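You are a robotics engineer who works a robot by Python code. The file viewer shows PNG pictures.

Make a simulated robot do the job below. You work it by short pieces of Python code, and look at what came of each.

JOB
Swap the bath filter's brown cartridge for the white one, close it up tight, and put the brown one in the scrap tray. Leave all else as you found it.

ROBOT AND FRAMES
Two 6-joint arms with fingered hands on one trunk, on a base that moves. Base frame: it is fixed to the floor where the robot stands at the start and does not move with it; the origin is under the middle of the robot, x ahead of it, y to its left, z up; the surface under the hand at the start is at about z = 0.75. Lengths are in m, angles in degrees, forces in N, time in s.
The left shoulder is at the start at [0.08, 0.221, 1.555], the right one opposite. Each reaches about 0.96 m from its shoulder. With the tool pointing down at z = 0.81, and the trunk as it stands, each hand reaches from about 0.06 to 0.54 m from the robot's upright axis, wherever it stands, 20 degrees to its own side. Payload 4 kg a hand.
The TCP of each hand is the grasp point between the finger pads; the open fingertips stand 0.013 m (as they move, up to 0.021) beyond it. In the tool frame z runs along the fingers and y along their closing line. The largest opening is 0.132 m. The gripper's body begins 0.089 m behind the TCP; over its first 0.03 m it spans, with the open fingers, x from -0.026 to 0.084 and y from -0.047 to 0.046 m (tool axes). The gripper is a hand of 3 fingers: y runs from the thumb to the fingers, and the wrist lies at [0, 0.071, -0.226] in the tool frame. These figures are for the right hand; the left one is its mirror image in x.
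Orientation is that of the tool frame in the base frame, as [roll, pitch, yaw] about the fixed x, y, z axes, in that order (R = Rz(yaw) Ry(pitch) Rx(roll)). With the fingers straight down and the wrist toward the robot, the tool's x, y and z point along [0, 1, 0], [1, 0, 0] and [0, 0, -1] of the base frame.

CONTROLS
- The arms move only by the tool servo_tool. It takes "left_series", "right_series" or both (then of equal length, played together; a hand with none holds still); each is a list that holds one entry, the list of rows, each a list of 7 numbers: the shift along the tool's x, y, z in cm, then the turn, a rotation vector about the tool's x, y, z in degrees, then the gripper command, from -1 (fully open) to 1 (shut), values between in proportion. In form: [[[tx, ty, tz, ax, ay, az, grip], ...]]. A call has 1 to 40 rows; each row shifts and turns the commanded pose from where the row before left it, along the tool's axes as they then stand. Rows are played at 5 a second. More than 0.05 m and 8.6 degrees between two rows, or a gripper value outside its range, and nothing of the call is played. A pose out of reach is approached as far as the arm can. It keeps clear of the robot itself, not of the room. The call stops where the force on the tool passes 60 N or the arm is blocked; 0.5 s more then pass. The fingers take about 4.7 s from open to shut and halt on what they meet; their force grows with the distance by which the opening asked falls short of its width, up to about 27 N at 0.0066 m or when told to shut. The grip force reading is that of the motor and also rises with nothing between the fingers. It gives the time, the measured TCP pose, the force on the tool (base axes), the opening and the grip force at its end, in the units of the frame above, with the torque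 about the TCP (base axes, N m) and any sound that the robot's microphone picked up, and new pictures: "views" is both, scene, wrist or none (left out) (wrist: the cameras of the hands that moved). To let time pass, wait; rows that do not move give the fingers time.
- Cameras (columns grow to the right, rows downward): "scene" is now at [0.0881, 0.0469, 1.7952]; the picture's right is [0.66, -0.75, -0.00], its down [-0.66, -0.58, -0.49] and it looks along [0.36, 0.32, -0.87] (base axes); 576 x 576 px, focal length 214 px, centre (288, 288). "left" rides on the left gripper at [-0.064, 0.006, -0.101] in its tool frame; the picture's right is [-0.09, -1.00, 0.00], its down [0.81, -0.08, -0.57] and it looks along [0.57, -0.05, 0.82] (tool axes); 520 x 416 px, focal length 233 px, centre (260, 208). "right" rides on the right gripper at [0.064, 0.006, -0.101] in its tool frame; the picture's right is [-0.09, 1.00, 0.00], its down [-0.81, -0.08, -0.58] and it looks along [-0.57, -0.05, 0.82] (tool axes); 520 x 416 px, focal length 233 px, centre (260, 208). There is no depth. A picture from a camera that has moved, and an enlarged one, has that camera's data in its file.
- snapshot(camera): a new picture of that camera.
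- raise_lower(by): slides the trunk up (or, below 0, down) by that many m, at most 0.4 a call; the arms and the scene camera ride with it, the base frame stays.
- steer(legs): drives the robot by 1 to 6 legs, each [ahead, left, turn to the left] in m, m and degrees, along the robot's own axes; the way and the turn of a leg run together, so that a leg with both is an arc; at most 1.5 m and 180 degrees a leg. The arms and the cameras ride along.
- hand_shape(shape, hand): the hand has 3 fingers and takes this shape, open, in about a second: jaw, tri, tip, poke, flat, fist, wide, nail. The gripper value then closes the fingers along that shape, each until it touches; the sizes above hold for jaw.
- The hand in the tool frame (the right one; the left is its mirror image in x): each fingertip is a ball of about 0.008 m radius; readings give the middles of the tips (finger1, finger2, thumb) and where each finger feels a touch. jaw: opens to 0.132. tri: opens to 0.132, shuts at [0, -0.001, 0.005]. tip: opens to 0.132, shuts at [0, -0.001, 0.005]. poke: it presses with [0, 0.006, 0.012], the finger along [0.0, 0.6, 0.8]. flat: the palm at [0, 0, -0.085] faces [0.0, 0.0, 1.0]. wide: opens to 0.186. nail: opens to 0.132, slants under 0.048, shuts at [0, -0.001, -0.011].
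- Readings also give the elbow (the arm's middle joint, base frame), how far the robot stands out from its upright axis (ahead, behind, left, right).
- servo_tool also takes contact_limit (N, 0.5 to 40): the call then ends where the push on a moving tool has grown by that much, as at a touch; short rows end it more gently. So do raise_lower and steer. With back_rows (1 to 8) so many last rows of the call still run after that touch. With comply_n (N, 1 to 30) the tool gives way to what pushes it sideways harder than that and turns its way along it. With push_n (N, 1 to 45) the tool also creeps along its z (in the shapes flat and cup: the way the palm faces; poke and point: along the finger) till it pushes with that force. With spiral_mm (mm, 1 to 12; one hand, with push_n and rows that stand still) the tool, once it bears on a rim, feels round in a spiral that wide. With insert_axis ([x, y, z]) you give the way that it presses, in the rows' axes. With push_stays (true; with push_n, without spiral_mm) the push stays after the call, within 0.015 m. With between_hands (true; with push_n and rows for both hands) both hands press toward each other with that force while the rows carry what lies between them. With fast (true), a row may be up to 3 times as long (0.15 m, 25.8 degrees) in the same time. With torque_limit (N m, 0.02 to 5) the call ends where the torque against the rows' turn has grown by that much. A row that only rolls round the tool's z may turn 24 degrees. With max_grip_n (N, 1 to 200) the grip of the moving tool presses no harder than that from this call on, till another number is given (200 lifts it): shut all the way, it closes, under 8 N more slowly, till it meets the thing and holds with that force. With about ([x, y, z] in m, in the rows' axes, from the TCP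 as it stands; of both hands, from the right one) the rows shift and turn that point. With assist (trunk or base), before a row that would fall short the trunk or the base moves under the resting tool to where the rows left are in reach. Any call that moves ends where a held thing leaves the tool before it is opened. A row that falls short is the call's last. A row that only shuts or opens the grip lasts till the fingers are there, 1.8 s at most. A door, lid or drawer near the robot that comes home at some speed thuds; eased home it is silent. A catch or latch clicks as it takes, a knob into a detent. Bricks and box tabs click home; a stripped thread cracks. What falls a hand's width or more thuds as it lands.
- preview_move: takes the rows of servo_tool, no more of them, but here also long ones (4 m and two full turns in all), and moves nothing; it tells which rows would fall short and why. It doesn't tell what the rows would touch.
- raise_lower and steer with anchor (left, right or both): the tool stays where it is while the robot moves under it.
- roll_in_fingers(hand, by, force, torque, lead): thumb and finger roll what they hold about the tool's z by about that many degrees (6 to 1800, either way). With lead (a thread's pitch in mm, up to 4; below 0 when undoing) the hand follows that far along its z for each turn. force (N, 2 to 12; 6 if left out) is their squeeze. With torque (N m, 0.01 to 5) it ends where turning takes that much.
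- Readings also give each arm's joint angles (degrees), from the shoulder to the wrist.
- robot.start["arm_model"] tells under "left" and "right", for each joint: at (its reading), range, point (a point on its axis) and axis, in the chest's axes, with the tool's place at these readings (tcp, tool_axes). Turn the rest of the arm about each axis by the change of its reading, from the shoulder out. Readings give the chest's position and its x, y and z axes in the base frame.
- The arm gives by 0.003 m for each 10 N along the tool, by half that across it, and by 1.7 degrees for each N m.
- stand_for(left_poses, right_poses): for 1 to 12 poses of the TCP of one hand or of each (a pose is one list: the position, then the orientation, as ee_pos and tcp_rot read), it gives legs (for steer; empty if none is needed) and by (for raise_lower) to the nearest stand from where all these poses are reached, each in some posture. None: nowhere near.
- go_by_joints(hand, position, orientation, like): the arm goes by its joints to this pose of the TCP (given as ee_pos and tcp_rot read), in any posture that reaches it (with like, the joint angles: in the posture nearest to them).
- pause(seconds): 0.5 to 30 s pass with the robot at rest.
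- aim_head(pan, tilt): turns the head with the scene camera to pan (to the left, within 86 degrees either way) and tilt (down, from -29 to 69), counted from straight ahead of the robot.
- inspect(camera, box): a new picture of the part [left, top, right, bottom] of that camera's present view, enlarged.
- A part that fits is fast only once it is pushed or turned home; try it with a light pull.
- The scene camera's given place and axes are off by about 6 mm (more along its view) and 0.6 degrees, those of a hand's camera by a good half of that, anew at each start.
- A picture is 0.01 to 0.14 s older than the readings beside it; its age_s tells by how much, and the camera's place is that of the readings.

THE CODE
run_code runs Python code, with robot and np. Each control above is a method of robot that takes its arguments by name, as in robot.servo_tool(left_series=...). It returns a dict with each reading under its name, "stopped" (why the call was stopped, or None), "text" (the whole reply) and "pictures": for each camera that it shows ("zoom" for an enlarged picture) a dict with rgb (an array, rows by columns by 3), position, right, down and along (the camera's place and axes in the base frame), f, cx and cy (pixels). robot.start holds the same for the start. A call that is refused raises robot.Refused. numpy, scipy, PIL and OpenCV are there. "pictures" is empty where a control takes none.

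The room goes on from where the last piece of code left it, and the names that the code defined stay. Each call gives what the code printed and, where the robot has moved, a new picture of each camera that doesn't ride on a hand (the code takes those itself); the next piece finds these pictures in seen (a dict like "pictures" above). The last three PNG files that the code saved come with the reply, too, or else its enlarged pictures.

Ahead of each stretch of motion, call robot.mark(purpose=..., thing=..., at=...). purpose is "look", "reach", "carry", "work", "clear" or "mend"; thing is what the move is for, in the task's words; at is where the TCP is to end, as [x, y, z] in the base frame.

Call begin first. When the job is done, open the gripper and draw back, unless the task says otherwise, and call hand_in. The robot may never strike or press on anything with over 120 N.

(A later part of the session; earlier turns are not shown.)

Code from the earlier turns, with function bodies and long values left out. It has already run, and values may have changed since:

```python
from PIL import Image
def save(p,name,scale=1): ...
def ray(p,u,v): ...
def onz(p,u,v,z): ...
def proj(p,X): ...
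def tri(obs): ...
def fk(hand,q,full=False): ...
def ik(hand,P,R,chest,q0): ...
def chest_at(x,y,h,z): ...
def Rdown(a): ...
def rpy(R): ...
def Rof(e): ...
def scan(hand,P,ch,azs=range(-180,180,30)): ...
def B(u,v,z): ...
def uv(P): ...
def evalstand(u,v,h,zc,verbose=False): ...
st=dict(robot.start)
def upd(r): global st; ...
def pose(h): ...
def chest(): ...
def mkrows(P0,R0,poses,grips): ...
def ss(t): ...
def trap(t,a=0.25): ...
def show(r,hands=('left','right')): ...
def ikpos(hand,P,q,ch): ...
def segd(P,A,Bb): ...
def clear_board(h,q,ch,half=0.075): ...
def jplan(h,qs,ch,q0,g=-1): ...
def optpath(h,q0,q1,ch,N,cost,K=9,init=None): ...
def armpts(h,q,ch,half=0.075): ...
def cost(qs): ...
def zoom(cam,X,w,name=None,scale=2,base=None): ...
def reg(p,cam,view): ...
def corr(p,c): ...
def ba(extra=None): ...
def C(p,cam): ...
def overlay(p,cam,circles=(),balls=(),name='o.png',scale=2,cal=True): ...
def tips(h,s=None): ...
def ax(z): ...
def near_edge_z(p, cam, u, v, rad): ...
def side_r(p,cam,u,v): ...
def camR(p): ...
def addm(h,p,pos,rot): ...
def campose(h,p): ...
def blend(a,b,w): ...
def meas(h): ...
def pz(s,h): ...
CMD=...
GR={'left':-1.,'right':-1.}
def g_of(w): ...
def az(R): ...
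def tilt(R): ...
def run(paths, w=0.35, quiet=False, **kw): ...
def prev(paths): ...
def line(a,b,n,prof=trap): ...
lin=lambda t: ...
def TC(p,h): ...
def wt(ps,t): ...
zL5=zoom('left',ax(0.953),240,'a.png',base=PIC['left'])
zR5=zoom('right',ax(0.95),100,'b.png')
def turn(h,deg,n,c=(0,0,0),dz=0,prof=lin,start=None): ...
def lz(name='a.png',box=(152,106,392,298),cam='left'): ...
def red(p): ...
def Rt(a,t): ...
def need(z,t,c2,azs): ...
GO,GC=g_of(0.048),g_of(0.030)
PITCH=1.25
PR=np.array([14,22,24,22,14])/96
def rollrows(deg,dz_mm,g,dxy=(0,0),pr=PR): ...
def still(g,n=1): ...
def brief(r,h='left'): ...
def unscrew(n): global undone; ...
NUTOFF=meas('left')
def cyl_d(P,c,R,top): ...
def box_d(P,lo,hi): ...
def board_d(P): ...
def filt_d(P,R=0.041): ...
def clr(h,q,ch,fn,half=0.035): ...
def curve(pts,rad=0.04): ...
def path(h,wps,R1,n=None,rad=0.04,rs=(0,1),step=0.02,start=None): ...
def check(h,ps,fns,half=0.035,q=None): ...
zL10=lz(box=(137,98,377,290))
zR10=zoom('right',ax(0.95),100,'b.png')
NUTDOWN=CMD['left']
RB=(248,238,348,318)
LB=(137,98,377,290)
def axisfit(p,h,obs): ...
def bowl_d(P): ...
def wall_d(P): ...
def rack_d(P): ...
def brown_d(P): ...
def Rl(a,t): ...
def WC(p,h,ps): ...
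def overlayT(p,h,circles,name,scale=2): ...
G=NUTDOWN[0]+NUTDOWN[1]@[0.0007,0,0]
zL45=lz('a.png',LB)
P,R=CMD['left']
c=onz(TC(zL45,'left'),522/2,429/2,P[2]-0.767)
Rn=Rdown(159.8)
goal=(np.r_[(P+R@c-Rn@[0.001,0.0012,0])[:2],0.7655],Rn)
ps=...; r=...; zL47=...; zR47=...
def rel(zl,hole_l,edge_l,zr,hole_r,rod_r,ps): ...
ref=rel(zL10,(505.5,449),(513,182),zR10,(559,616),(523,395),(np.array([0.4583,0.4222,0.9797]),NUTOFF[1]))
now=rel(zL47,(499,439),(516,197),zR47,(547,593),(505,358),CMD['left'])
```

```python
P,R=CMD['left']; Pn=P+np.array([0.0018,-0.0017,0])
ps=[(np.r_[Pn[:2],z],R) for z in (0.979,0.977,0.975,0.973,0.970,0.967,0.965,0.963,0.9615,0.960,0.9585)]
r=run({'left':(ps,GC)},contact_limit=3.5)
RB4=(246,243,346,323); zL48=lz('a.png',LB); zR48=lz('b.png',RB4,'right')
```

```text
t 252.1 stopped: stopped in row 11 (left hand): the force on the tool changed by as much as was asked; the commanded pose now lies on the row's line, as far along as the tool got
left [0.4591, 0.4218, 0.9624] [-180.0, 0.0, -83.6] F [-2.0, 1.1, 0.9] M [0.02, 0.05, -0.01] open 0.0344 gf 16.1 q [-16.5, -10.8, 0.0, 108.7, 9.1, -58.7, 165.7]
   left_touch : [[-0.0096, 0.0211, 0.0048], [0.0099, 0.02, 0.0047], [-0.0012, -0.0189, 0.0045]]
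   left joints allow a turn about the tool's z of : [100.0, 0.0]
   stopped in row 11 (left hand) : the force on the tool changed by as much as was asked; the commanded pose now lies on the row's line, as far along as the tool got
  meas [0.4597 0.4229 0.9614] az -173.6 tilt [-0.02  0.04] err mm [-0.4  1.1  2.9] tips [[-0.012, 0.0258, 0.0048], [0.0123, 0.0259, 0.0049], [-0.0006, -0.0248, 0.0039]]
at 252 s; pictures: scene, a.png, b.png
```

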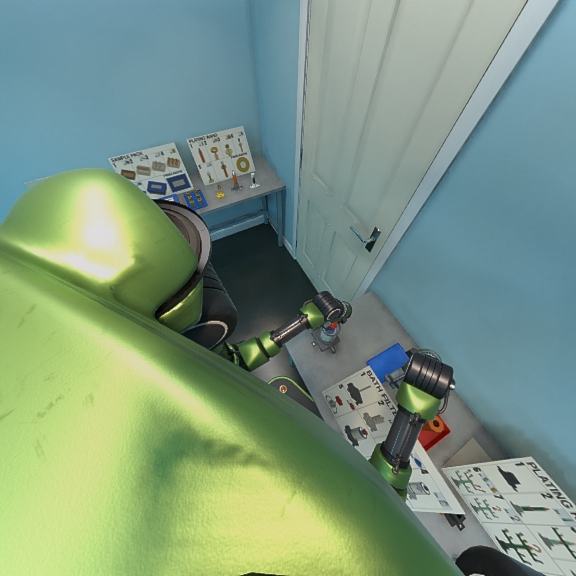

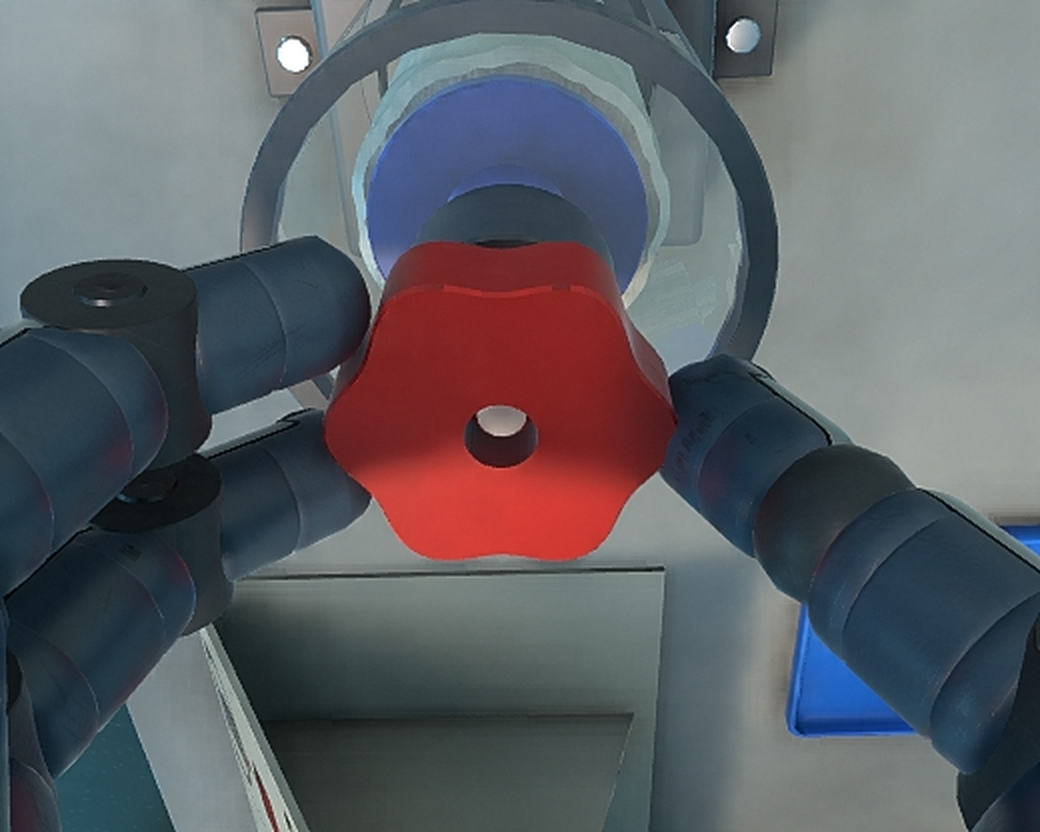

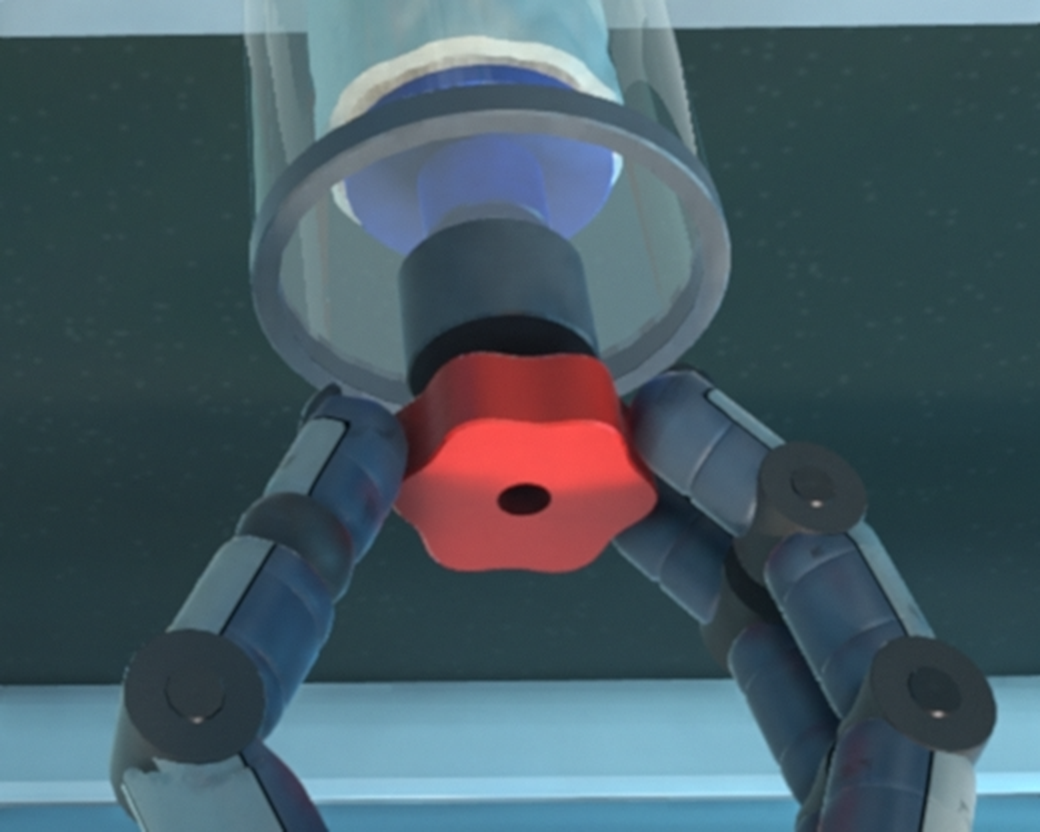

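```python
robot.mark(purpose='work',thing="bath filter's red nut",at=[0.458,0.4225,0.956])
def nut_y():
    z=robot.inspect(camera='right',box=list(RB4))['pictures']['zoom']; a=red(z); sub=1-a[225:265,240:286]; sub[sub<0.3]=0
    ys,xs=np.mgrid[225:265,240:286]; return round(float((sub*ys).sum()/sub.sum()*2+1),1),z
print(nut_y()[0]); done=0
P,R=pose('left'); d=R.T@np.array([-0.8,0.1,0])
rows=[[d[0]/10,d[1]/10,0.06,0,0,0,GC]]+rollrows(-95,-95/360*PITCH,GC)+still(GC,2)
r=upd(robot.servo_tool(left_series=[[[float(x) for x in w] for w in rows]],torque_limit=0.25)); brief(r); done+=95; print(nut_y()[0])
def screw(n,lim=0.25):
    global done
    for k in range(n):
        P,R=pose('left'); F=np.array(st.get('left_mean force',st['left_force'])); d=R.T@np.r_[F[:2],0]*0.05
        zerr=(P[2]-(0.9612-done/360*PITCH/1000))*1000
        back=min(186.3-az(R)%360,96)
        rows=still(GO)+rollrows(back,0.5-0.3*zerr,GO,dxy=d[:2])+still(GC)
        r=upd(robot.servo_tool(left_series=[[[float(x) for x in w] for w in rows]]))
        if r['stopped']: brief(r); break
        a0=az(pose('left')[1])%360
        r=upd(robot.servo_tool(left_series=[[[float(x) for x in w] for w in rollrows(-95.5,-95.5/360*PITCH-0.5,GC)]],torque_limit=lim)); st['left_mean force']=r['left_force']; brief(r)
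        done+=a0-az(pose('left')[1])%360; print('   turned',round(done),'nut row',nut_y()[0])
        if r['stopped']: break
if not r['stopped']: screw(2)
zL49=lz('a.png',LB); zR49=lz('b.png',RB4,'right')
```

```text
495.7
253.8 None [0.4578 0.4205 0.963 ] 91.5 F [-5.82, -0.06, 0.86] Mz 0.04 op 0.034 gf 15.9 {}
468.3
259.4 None [0.456  0.421  0.9605] 90.8 F [-7.8, -2.4, 0.2] Mz 0.05 op 0.0359 gf 16.2 {}
   turned 190 nut row 464.6
266.3 None [0.4555 0.4222 0.961 ] 90.8 F [-5.1, -0.4, 0.4] Mz 0.04 op 0.0359 gf 16.1 {}
   turned 286 nut row 476.2
at 266 s; pictures: scene, a.png, b.png
```

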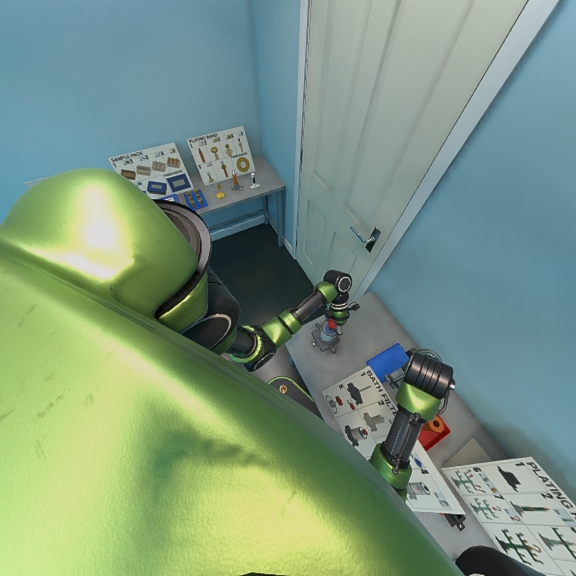

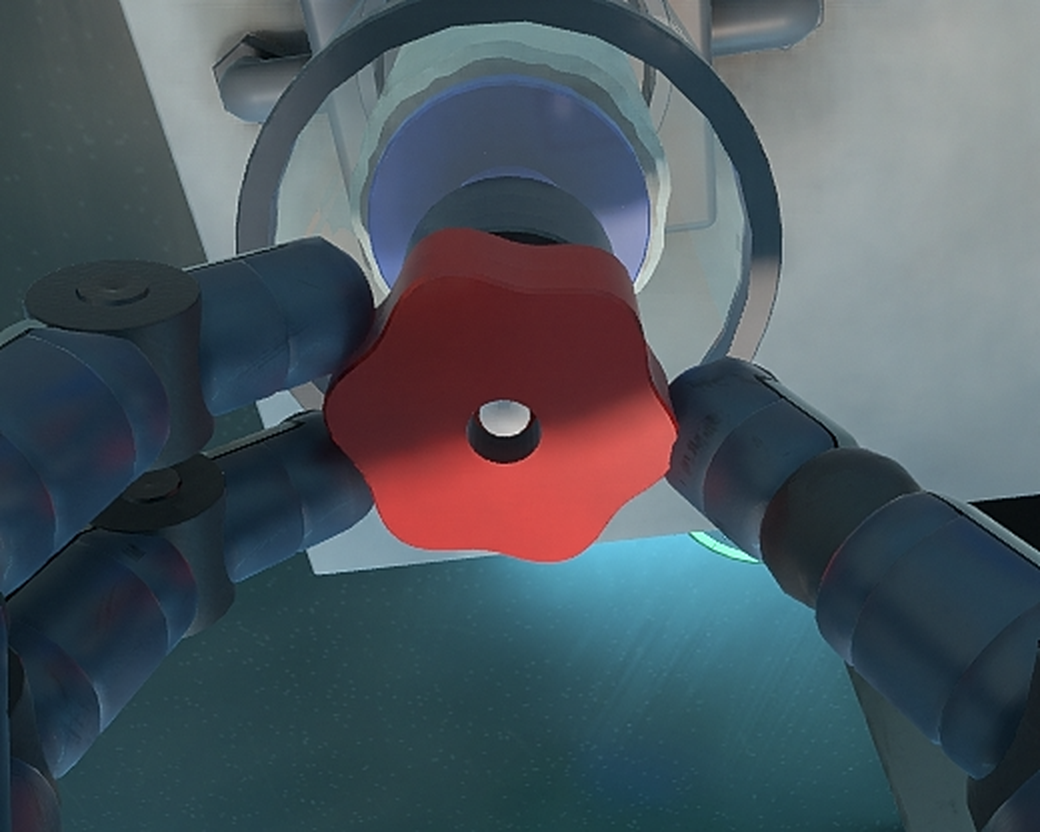

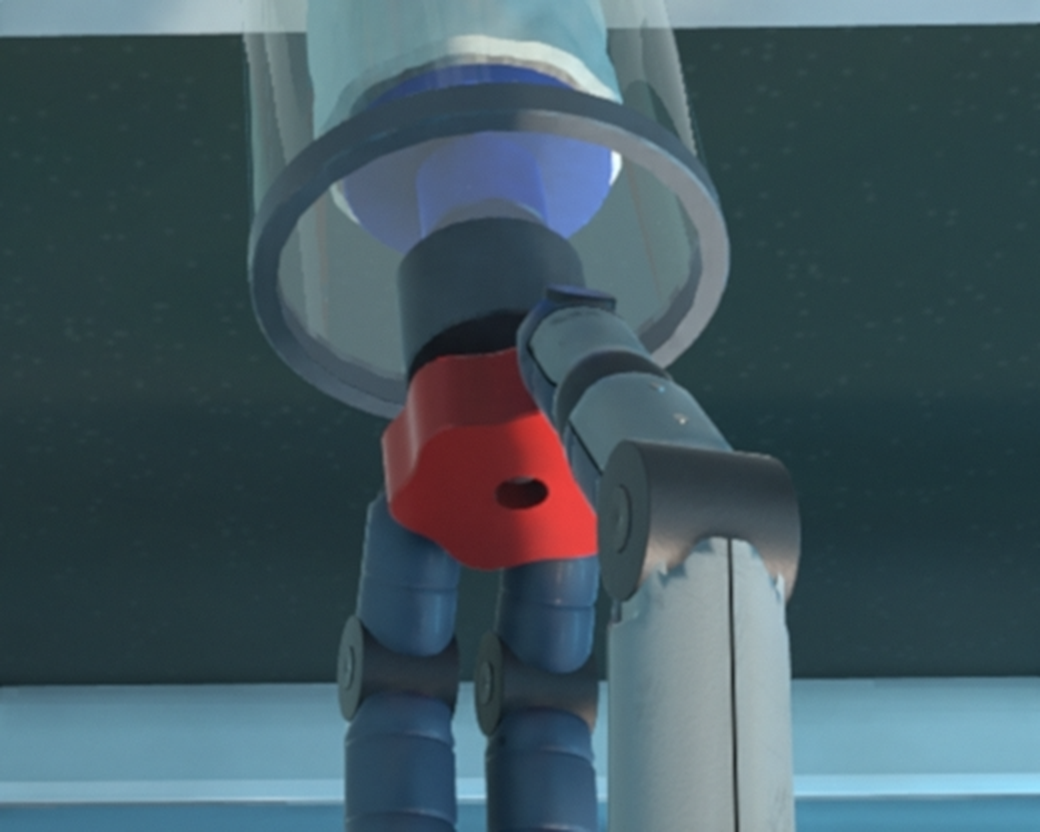

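```python
def roll2(deg,dz_mm,g,dxy=(0,0),c=np.array([-0.4,0.65]),pr=PR):
    rows=rollrows(deg,dz_mm,g,dxy,pr)
    for w in rows:
        t=np.radians(w[5]); s=c-np.array([[np.cos(t),-np.sin(t)],[np.sin(t),np.cos(t)]])@c; w[0]+=s[0]/10; w[1]+=s[1]/10
    return [[float(x) for x in w] for w in rows]
def screw2(n,lim=0.25):
    global done
    for k in range(n):
        P,R=pose('left'); F=np.array(st['left_force']); d=R.T@np.r_[F[:2],0]*0.05
        zerr=(P[2]-(0.9612-done/360*PITCH/1000))*1000
        back=min(186.3-az(R)%360,96); a0=az(R)%360+back
        rows=still(GO)+roll2(back,0.4-0.3*zerr,GO,dxy=d[:2])+still(GC)+roll2(-95.5,-95.5/360*PITCH-0.4,GC)
        r=upd(robot.servo_tool(left_series=[rows],torque_limit=lim)); brief(r)
        done+=a0-az(pose('left')[1])%360
        if r['stopped']: break
    print('turned',round(done))
screw2(10)
zL50=lz('a.png',LB); zR50=lz('b.png',RB4,'right')
```

```text
272.0 None [0.4553 0.4208 0.9601] 90.7 F [-5.6, -2.2, 0.7] Mz 0.06 op 0.0351 gf 15.8 {}
277.4 None [0.4553 0.4207 0.96  ] 90.7 F [-7.7, 0.1, 0.6] Mz 0.1 op 0.035 gf 15.8 {}
283.5 None [0.4566 0.4201 0.9586] 90.9 F [-6.2, 1.0, 0.0] Mz 0.04 op 0.0351 gf 15.7 {}
288.8 None [0.4552 0.4206 0.9573] 91.0 F [-6.3, 0.7, 0.4] Mz 0.06 op 0.0353 gf 16.2 {}
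295.0 None [0.4549 0.4199 0.9578] 91.0 F [-5.7, 1.2, -0.1] Mz 0.07 op 0.0356 gf 16.6 {}
300.7 None [0.4548 0.4199 0.9575] 90.6 F [-4.7, -1.4, 0.2] Mz 0.08 op 0.0358 gf 16.1 {}
306.3 None [0.4545 0.4194 0.9574] 90.9 F [-5.8, 0.1, -0.5] Mz 0.06 op 0.0345 gf 15.2 {}
311.5 None [0.4555 0.4198 0.9573] 90.2 F [-4.6, 3.9, 0.4] Mz 0.05 op 0.0349 gf 15.9 {}
316.7 None [0.4552 0.4205 0.9565] 91.4 F [-5.1, 1.3, -0.2] Mz 0.06 op 0.0348 gf 16.0 {}
322.0 None [0.4544 0.4205 0.9571] 90.4 F [-3.8, 3.7, 0.2] Mz 0.04 op 0.0352 gf 16.2 {}
turned 1241
at 322 s; pictures: scene, a.png, b.png
```

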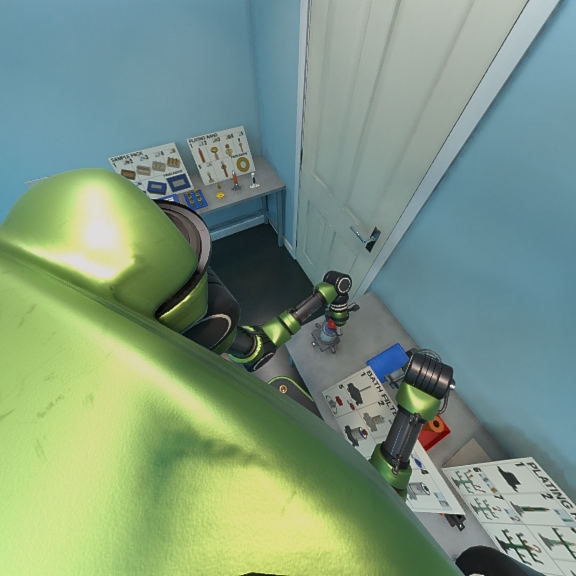

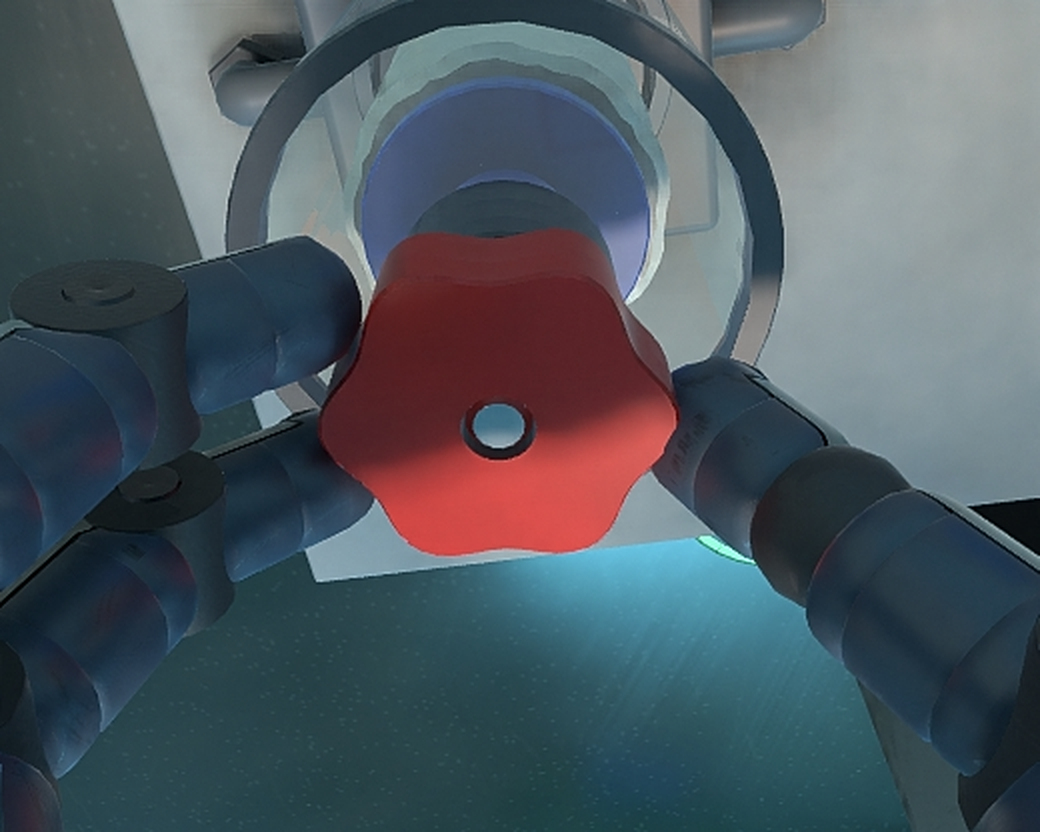

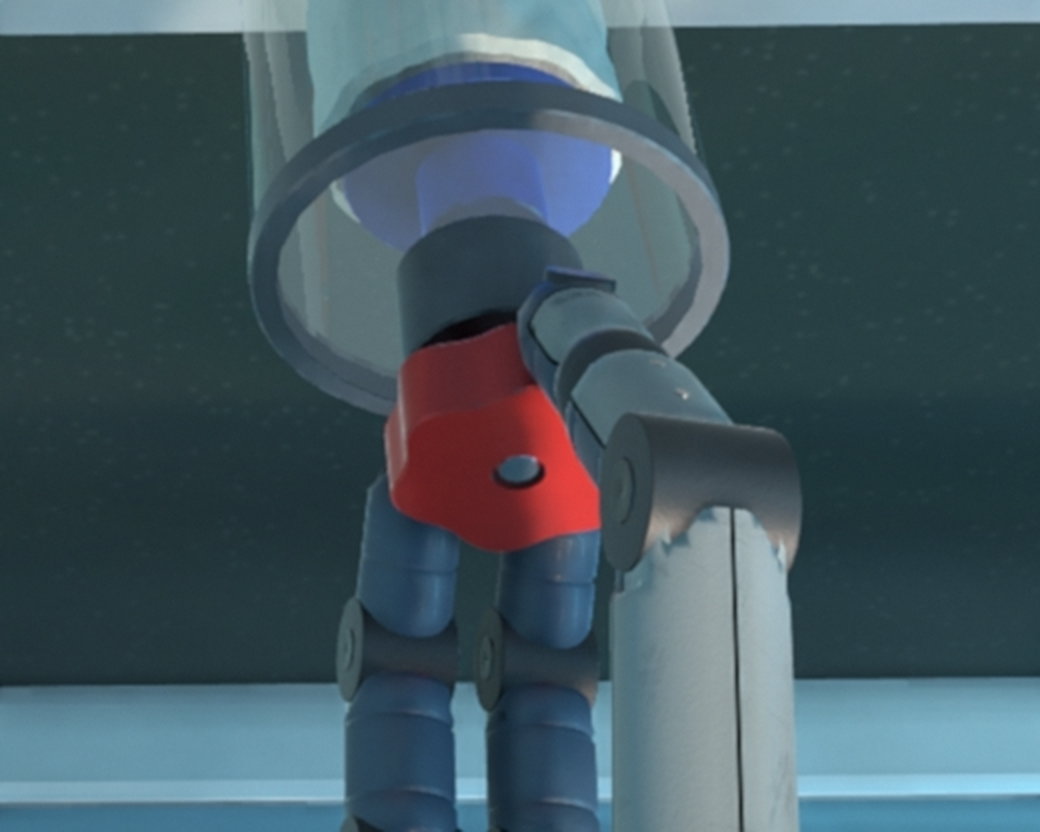

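```python
GF=g_of(0.024)
def slow(lim):
    global done
    P,R=pose('left'); F=np.array(st['left_force']); d=R.T@np.r_[F[:2],0]*0.04
    back=min(186.3-az(R)%360,96); a0=az(R)%360+back
    r=upd(robot.servo_tool(left_series=[still(GO)+roll2(back,0.2,GO,dxy=d[:2])+still(GF)],max_grip_n=200))
    if r['stopped']: brief(r); return r
    r=upd(robot.servo_tool(left_series=[roll2(-95,-95/360*PITCH-0.2,GF,pr=np.ones(12)/12)],torque_limit=lim)); brief(r)
    done+=a0-az(pose('left')[1])%360; print('turned',round(done)); return r
for k in range(3):
    r=slow(0.25)
    if r['stopped'] or r['left_moment'][2]>0.2: break
print(r['text'])
zL51=lz('a.png',LB); zR51=lz('b.png',RB4,'right')
```

```text
328.9 None [0.4539 0.4207 0.9555] 91.4 F [-5.6, 3.2, -1.2] Mz 0.08 op 0.0345 gf 26.9 {}
turned 1336
336.2 None [0.4539 0.4201 0.9563] 91.1 F [-3.7, 4.1, -0.6] Mz 0.06 op 0.0351 gf 26.8 {}
turned 1431
343.4 stopped in row 11 (left hand): the torque grew by the amount asked; the commanded pose is now the measured one [0.4537 0.4187 0.9561] 107.0 F [-2.6, 1.0, 0.0] Mz 0.01 op 0.035 gf 27.1 {}
turned 1510
time_s: 343.4
left_ee_pos: [0.4537, 0.4187, 0.9561]
left_tcp_rot: [179.9, 0.1, -163.0]
left_force: [-2.6, 1.0, 0.0]
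left_moment: [0.03, 0.01, 0.01]
left_opening: 0.035
left_gripper_force: 27.1
left_shape: tip
left_fingertips: [[-0.0122, 0.0257, 0.0051], [0.0125, 0.0214, 0.0039], [0.0002, -0.0236, 0.0029]]
left_touch: [[-0.0094, 0.0216, 0.0053], [0.0071, 0.0175, 0.0042], [-0.0021, -0.0188, 0.0036]]
left_joint angles: [-8.2, -0.5, 0.0, 97.3, 40.1, -101.5, 86.7]
left_elbow: [0.1269, 0.3252, 1.1813]
right_ee_pos: [0.5727, 0.1818, 1.0928]
right_tcp_rot: [180.0, 0.3, -71.8]
right_force: [-0.7, 0.1, 0.2]
right_moment: [0.04, 0.01, 0.0]
right_opening: 0.0734
right_gripper_force: 0.1
right_shape: jaw
right_fingertips: [[0.0113, 0.0452, 0.0049], [-0.0119, 0.0452, 0.0044], [0.0009, -0.0461, 0.0041]]
right_joint angles: [-17.5, -14.5, 0.0, 134.2, -21.3, -85.3, -150.3]
right_elbow: [0.3108, -0.0929, 1.1813]
left joints allow a turn about the tool's z of: [20.0, -80.0]
trunk travel left (down, up): [-0.807, 0.033]
robot x, y, heading: [0.1511, 0.0879, 35.3]
stands out: [0.524, 0.29, 0.302, 0.31]
chest position: [0.1569, 0.0881, 1.5547]
chest axes: [[0.8173, 0.5762, -0.0011], [-0.5762, 0.8173, -0.0002], [0.0008, 0.0008, 1.0]]
head pan, tilt: [41.3, 60.7]
stopped in row 11 (left hand): the torque grew by the amount asked; the commanded pose is now the measured one
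at 343 s; pictures: scene, a.png, b.png
```

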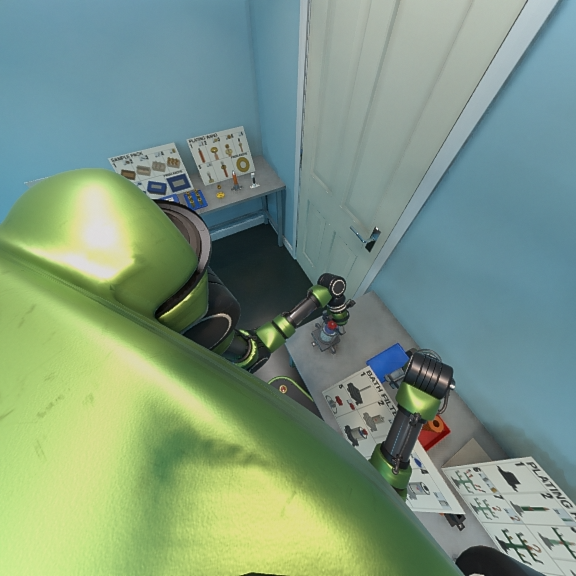

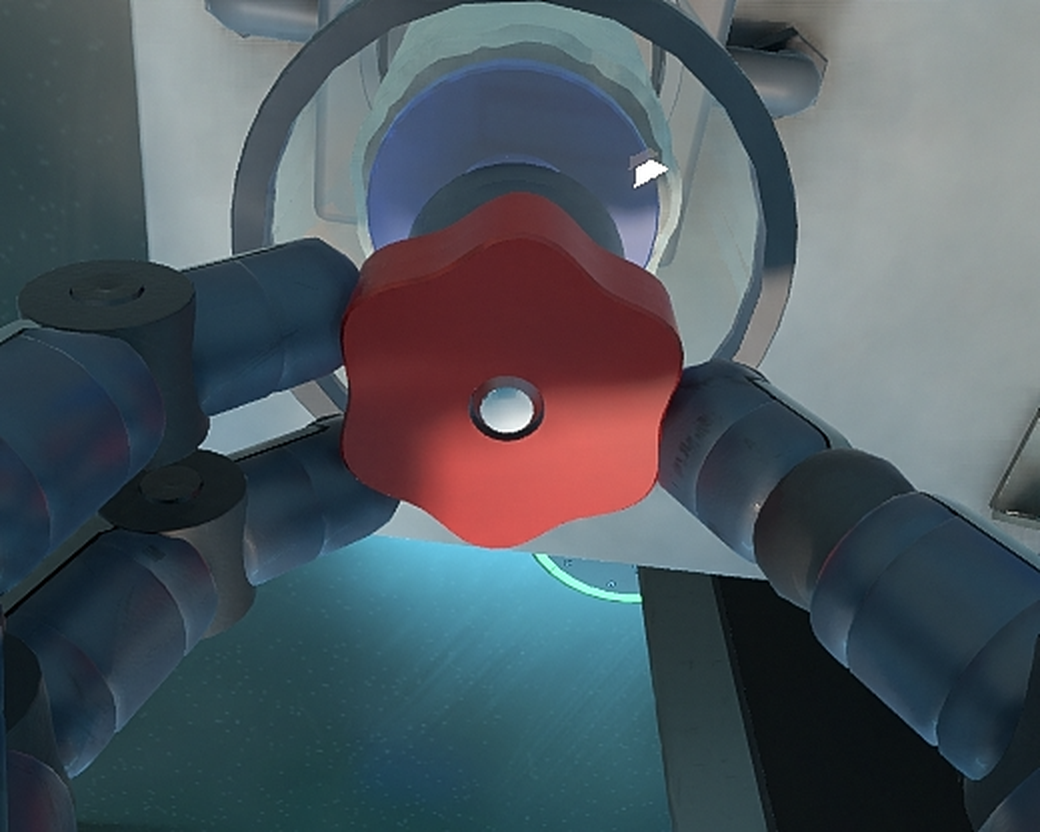

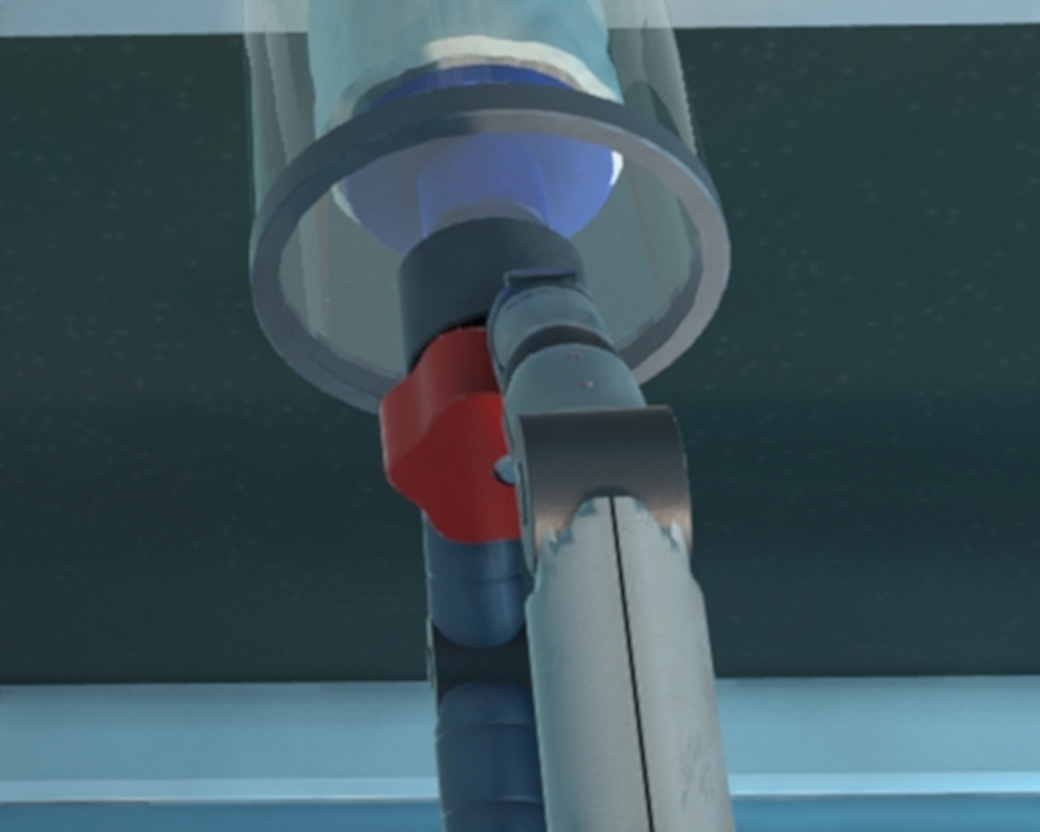

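```python
nc=onz(TC(zL51,'left'),507/2,408/2,-0.002); print(nc)
for k in range(4):
    r=upd(robot.servo_tool(left_series=[roll2(-3.5,0,GF,c=nc[:2]*1000,pr=np.ones(3)/3)],torque_limit=0.45)); brief(r)
    if r['stopped'] or r['left_moment'][2]>0.38: break
zL52=lz('a.png',LB); zR52=lz('b.png',RB4,'right')
```

```text
[-0.0033  0.0017 -0.002 ]
344.3 None [0.4533 0.4189 0.9561] 103.9 F [-2.4, 0.6, -0.4] Mz 0.28 op 0.035 gf 26.9 {}
345.3 None [0.4522 0.4205 0.9553] 100.6 F [-3.7, -1.7, -1.0] Mz 0.34 op 0.0347 gf 27.4 {}
346.3 None [0.452  0.4207 0.9553] 97.0 F [-6.1, 0.1, 0.0] Mz 0.41 op 0.0347 gf 27.2 {}
at 346 s; pictures: scene, a.png, b.png
```

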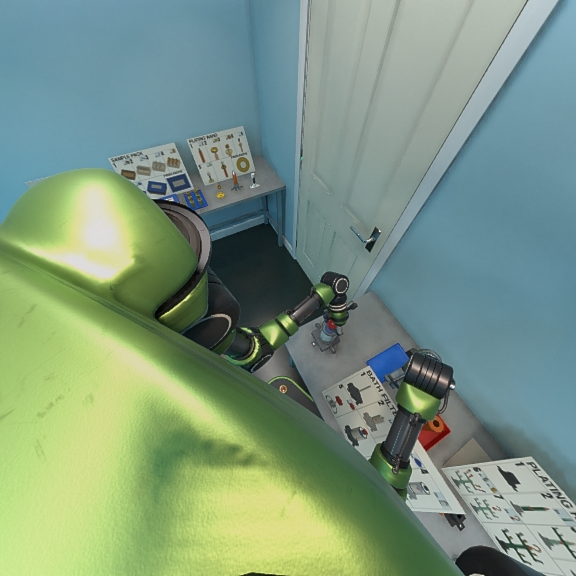

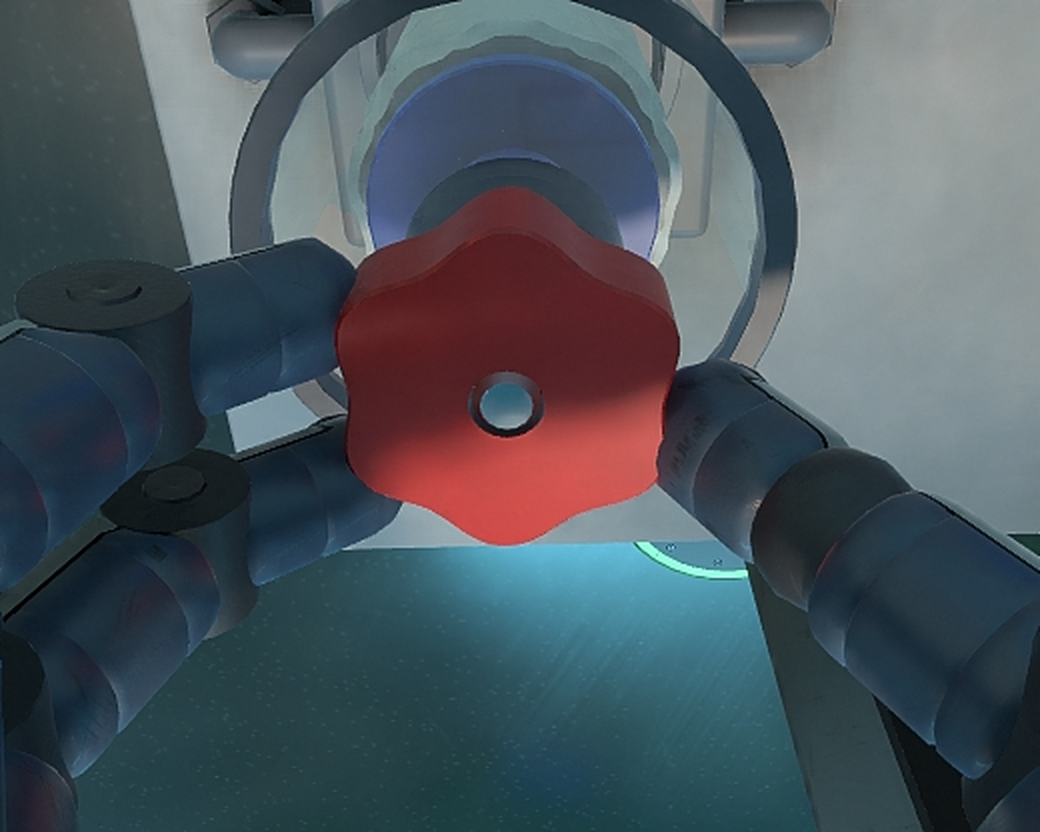

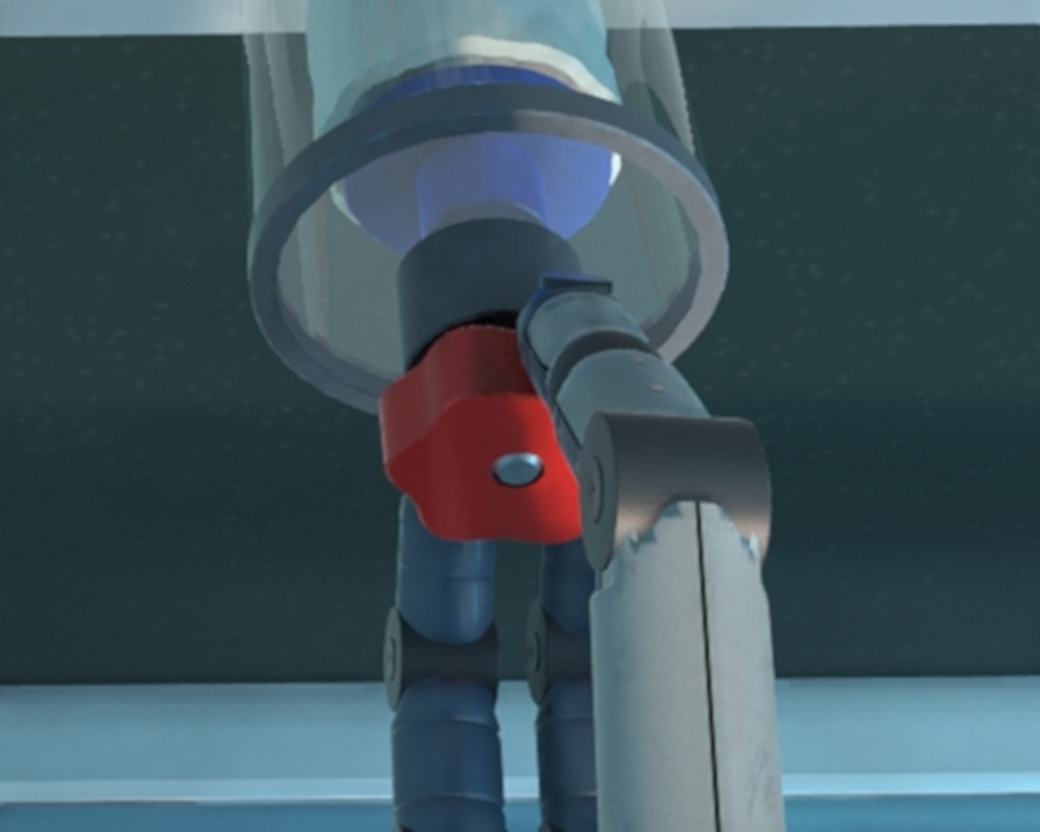

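```python
for k in range(2):
    d=pose('left')[1].T@np.array([-0.3,0,0])
    r=upd(robot.servo_tool(left_series=[roll2(-3.5,0,GF,dxy=d[:2],c=nc[:2]*1000,pr=np.ones(3)/3)],torque_limit=0.2)); brief(r)
    if r['stopped'] or r['left_moment'][2]>0.5: break
print([l for l in r['text'].split('\n') if not l.startswith(('left_','right_'))])
zL53=lz('a.png',LB); zR53=lz('b.png',RB4,'right')
```

```text
347.2 None [0.4509 0.4213 0.9566] 93.6 F [-5.0, -1.5, -0.2] Mz 0.41 op 0.0343 gf 27.4 {}
348.1 None [0.4505 0.4215 0.9565] 90.0 F [-5.9, -0.9, 0.4] Mz 0.47 op 0.034 gf 26.6 {}
['time_s: 348.1', "left joints allow a turn about the tool's z of: [0.0, -100.0]", 'trunk travel left (down, up): [-0.807, 0.033]', 'robot x, y, heading: [0.1511, 0.0879, 35.3]', 'stands out: [0.532, 0.29, 0.303, 0.31]', 'chest position: [0.1566, 0.0879, 1.5547]', 'chest axes: [[0.8172, 0.5763, -0.0009], [-0.5763, 0.8172, -0.0002], [0.0006, 0.0007, 1.0]]', 'head pan, tilt: [41.3, 60.7]']
at 348 s; pictures: scene, a.png, b.png
```

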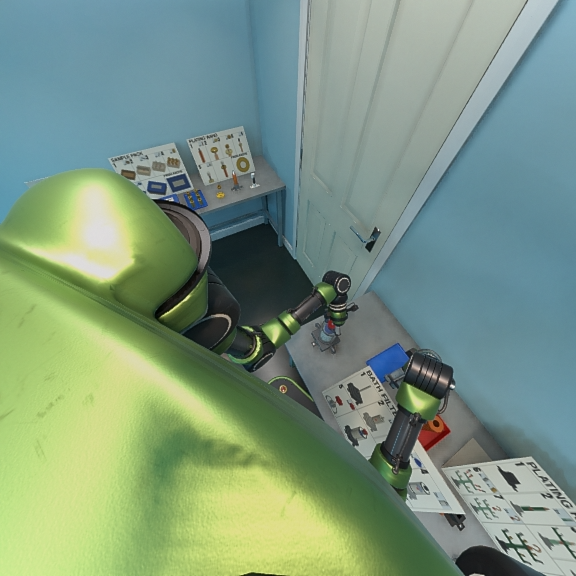

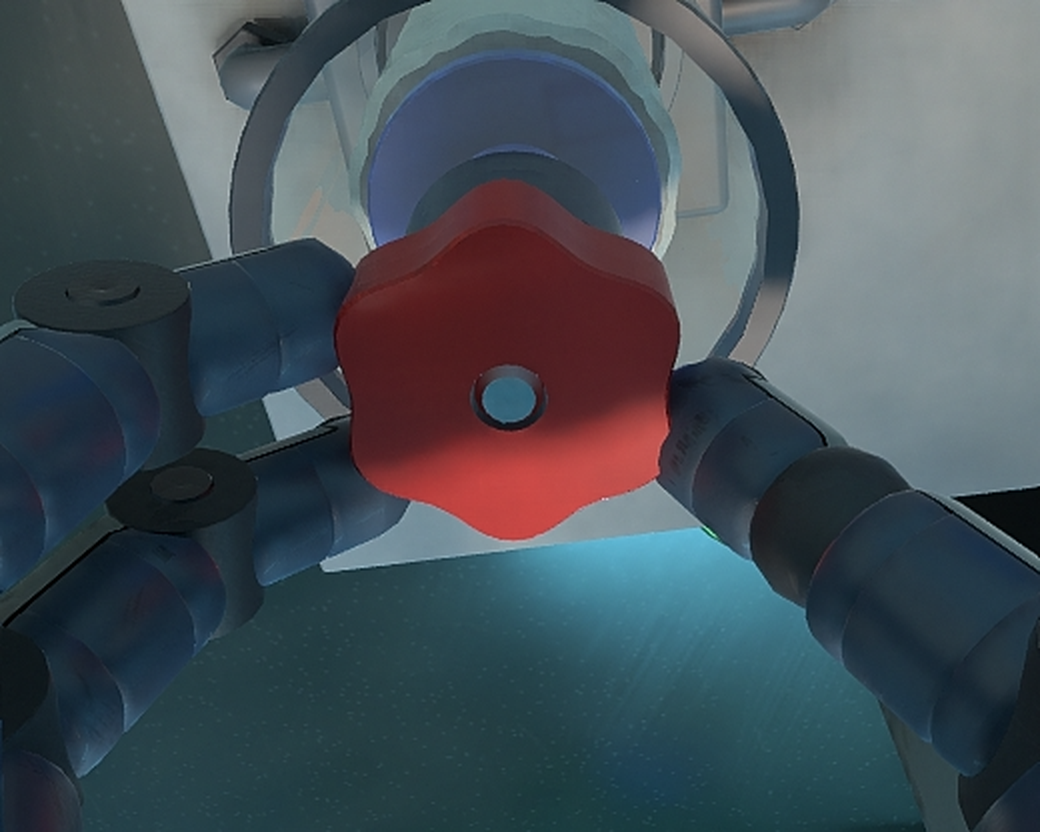

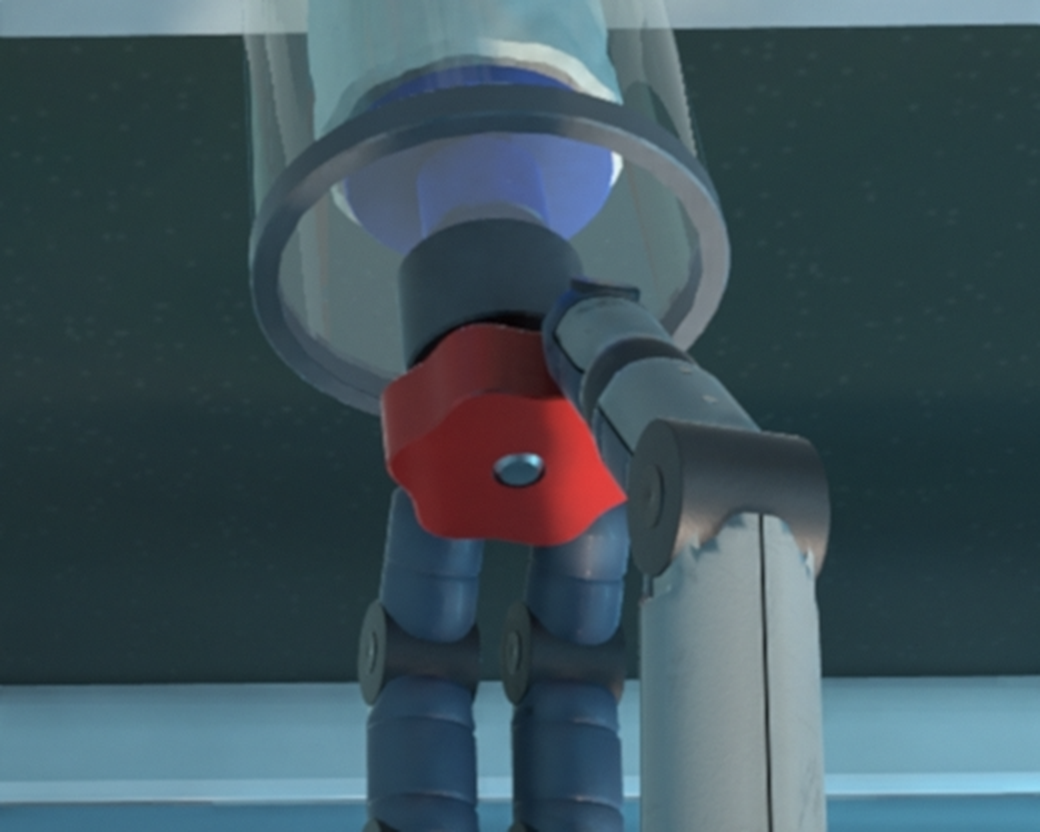

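```python
robot.mark(purpose='clear',thing="bath filter's red nut",at=[0.41,0.44,1.09])
r=upd(robot.servo_tool(left_series=[still(g_of(0.062))])); brief(r); GR['left']=g_of(0.062); CMD['left']=meas('left')
zL54=lz('a.png',LB); zR54=lz('b.png',RB4,'right')
def crop(z,u,v,w=36): return Image.fromarray(np.asarray(z['rgb']).astype(np.uint8)).crop((u//2-w,v//2-w,u//2+w,v//2+w)).resize((432,432),Image.LANCZOS)
im=Image.new('RGB',(864,864)); im.paste(crop(zL5,500,433),(0,0)); im.paste(crop(zL54,509,400),(432,0)); im.paste(crop(zR5,528,475),(0,432)); im.paste(crop(zR54,519,469),(432,432)); im.save('c.png')
```

```text
350.2 None [0.4504 0.4208 0.9567] 90.6 F [-0.08, -0.02, -0.17] Mz 0.0 op 0.0622 gf 0.1 {}
at 350 s; pictures: scene, a.png, b.png, c.png
```

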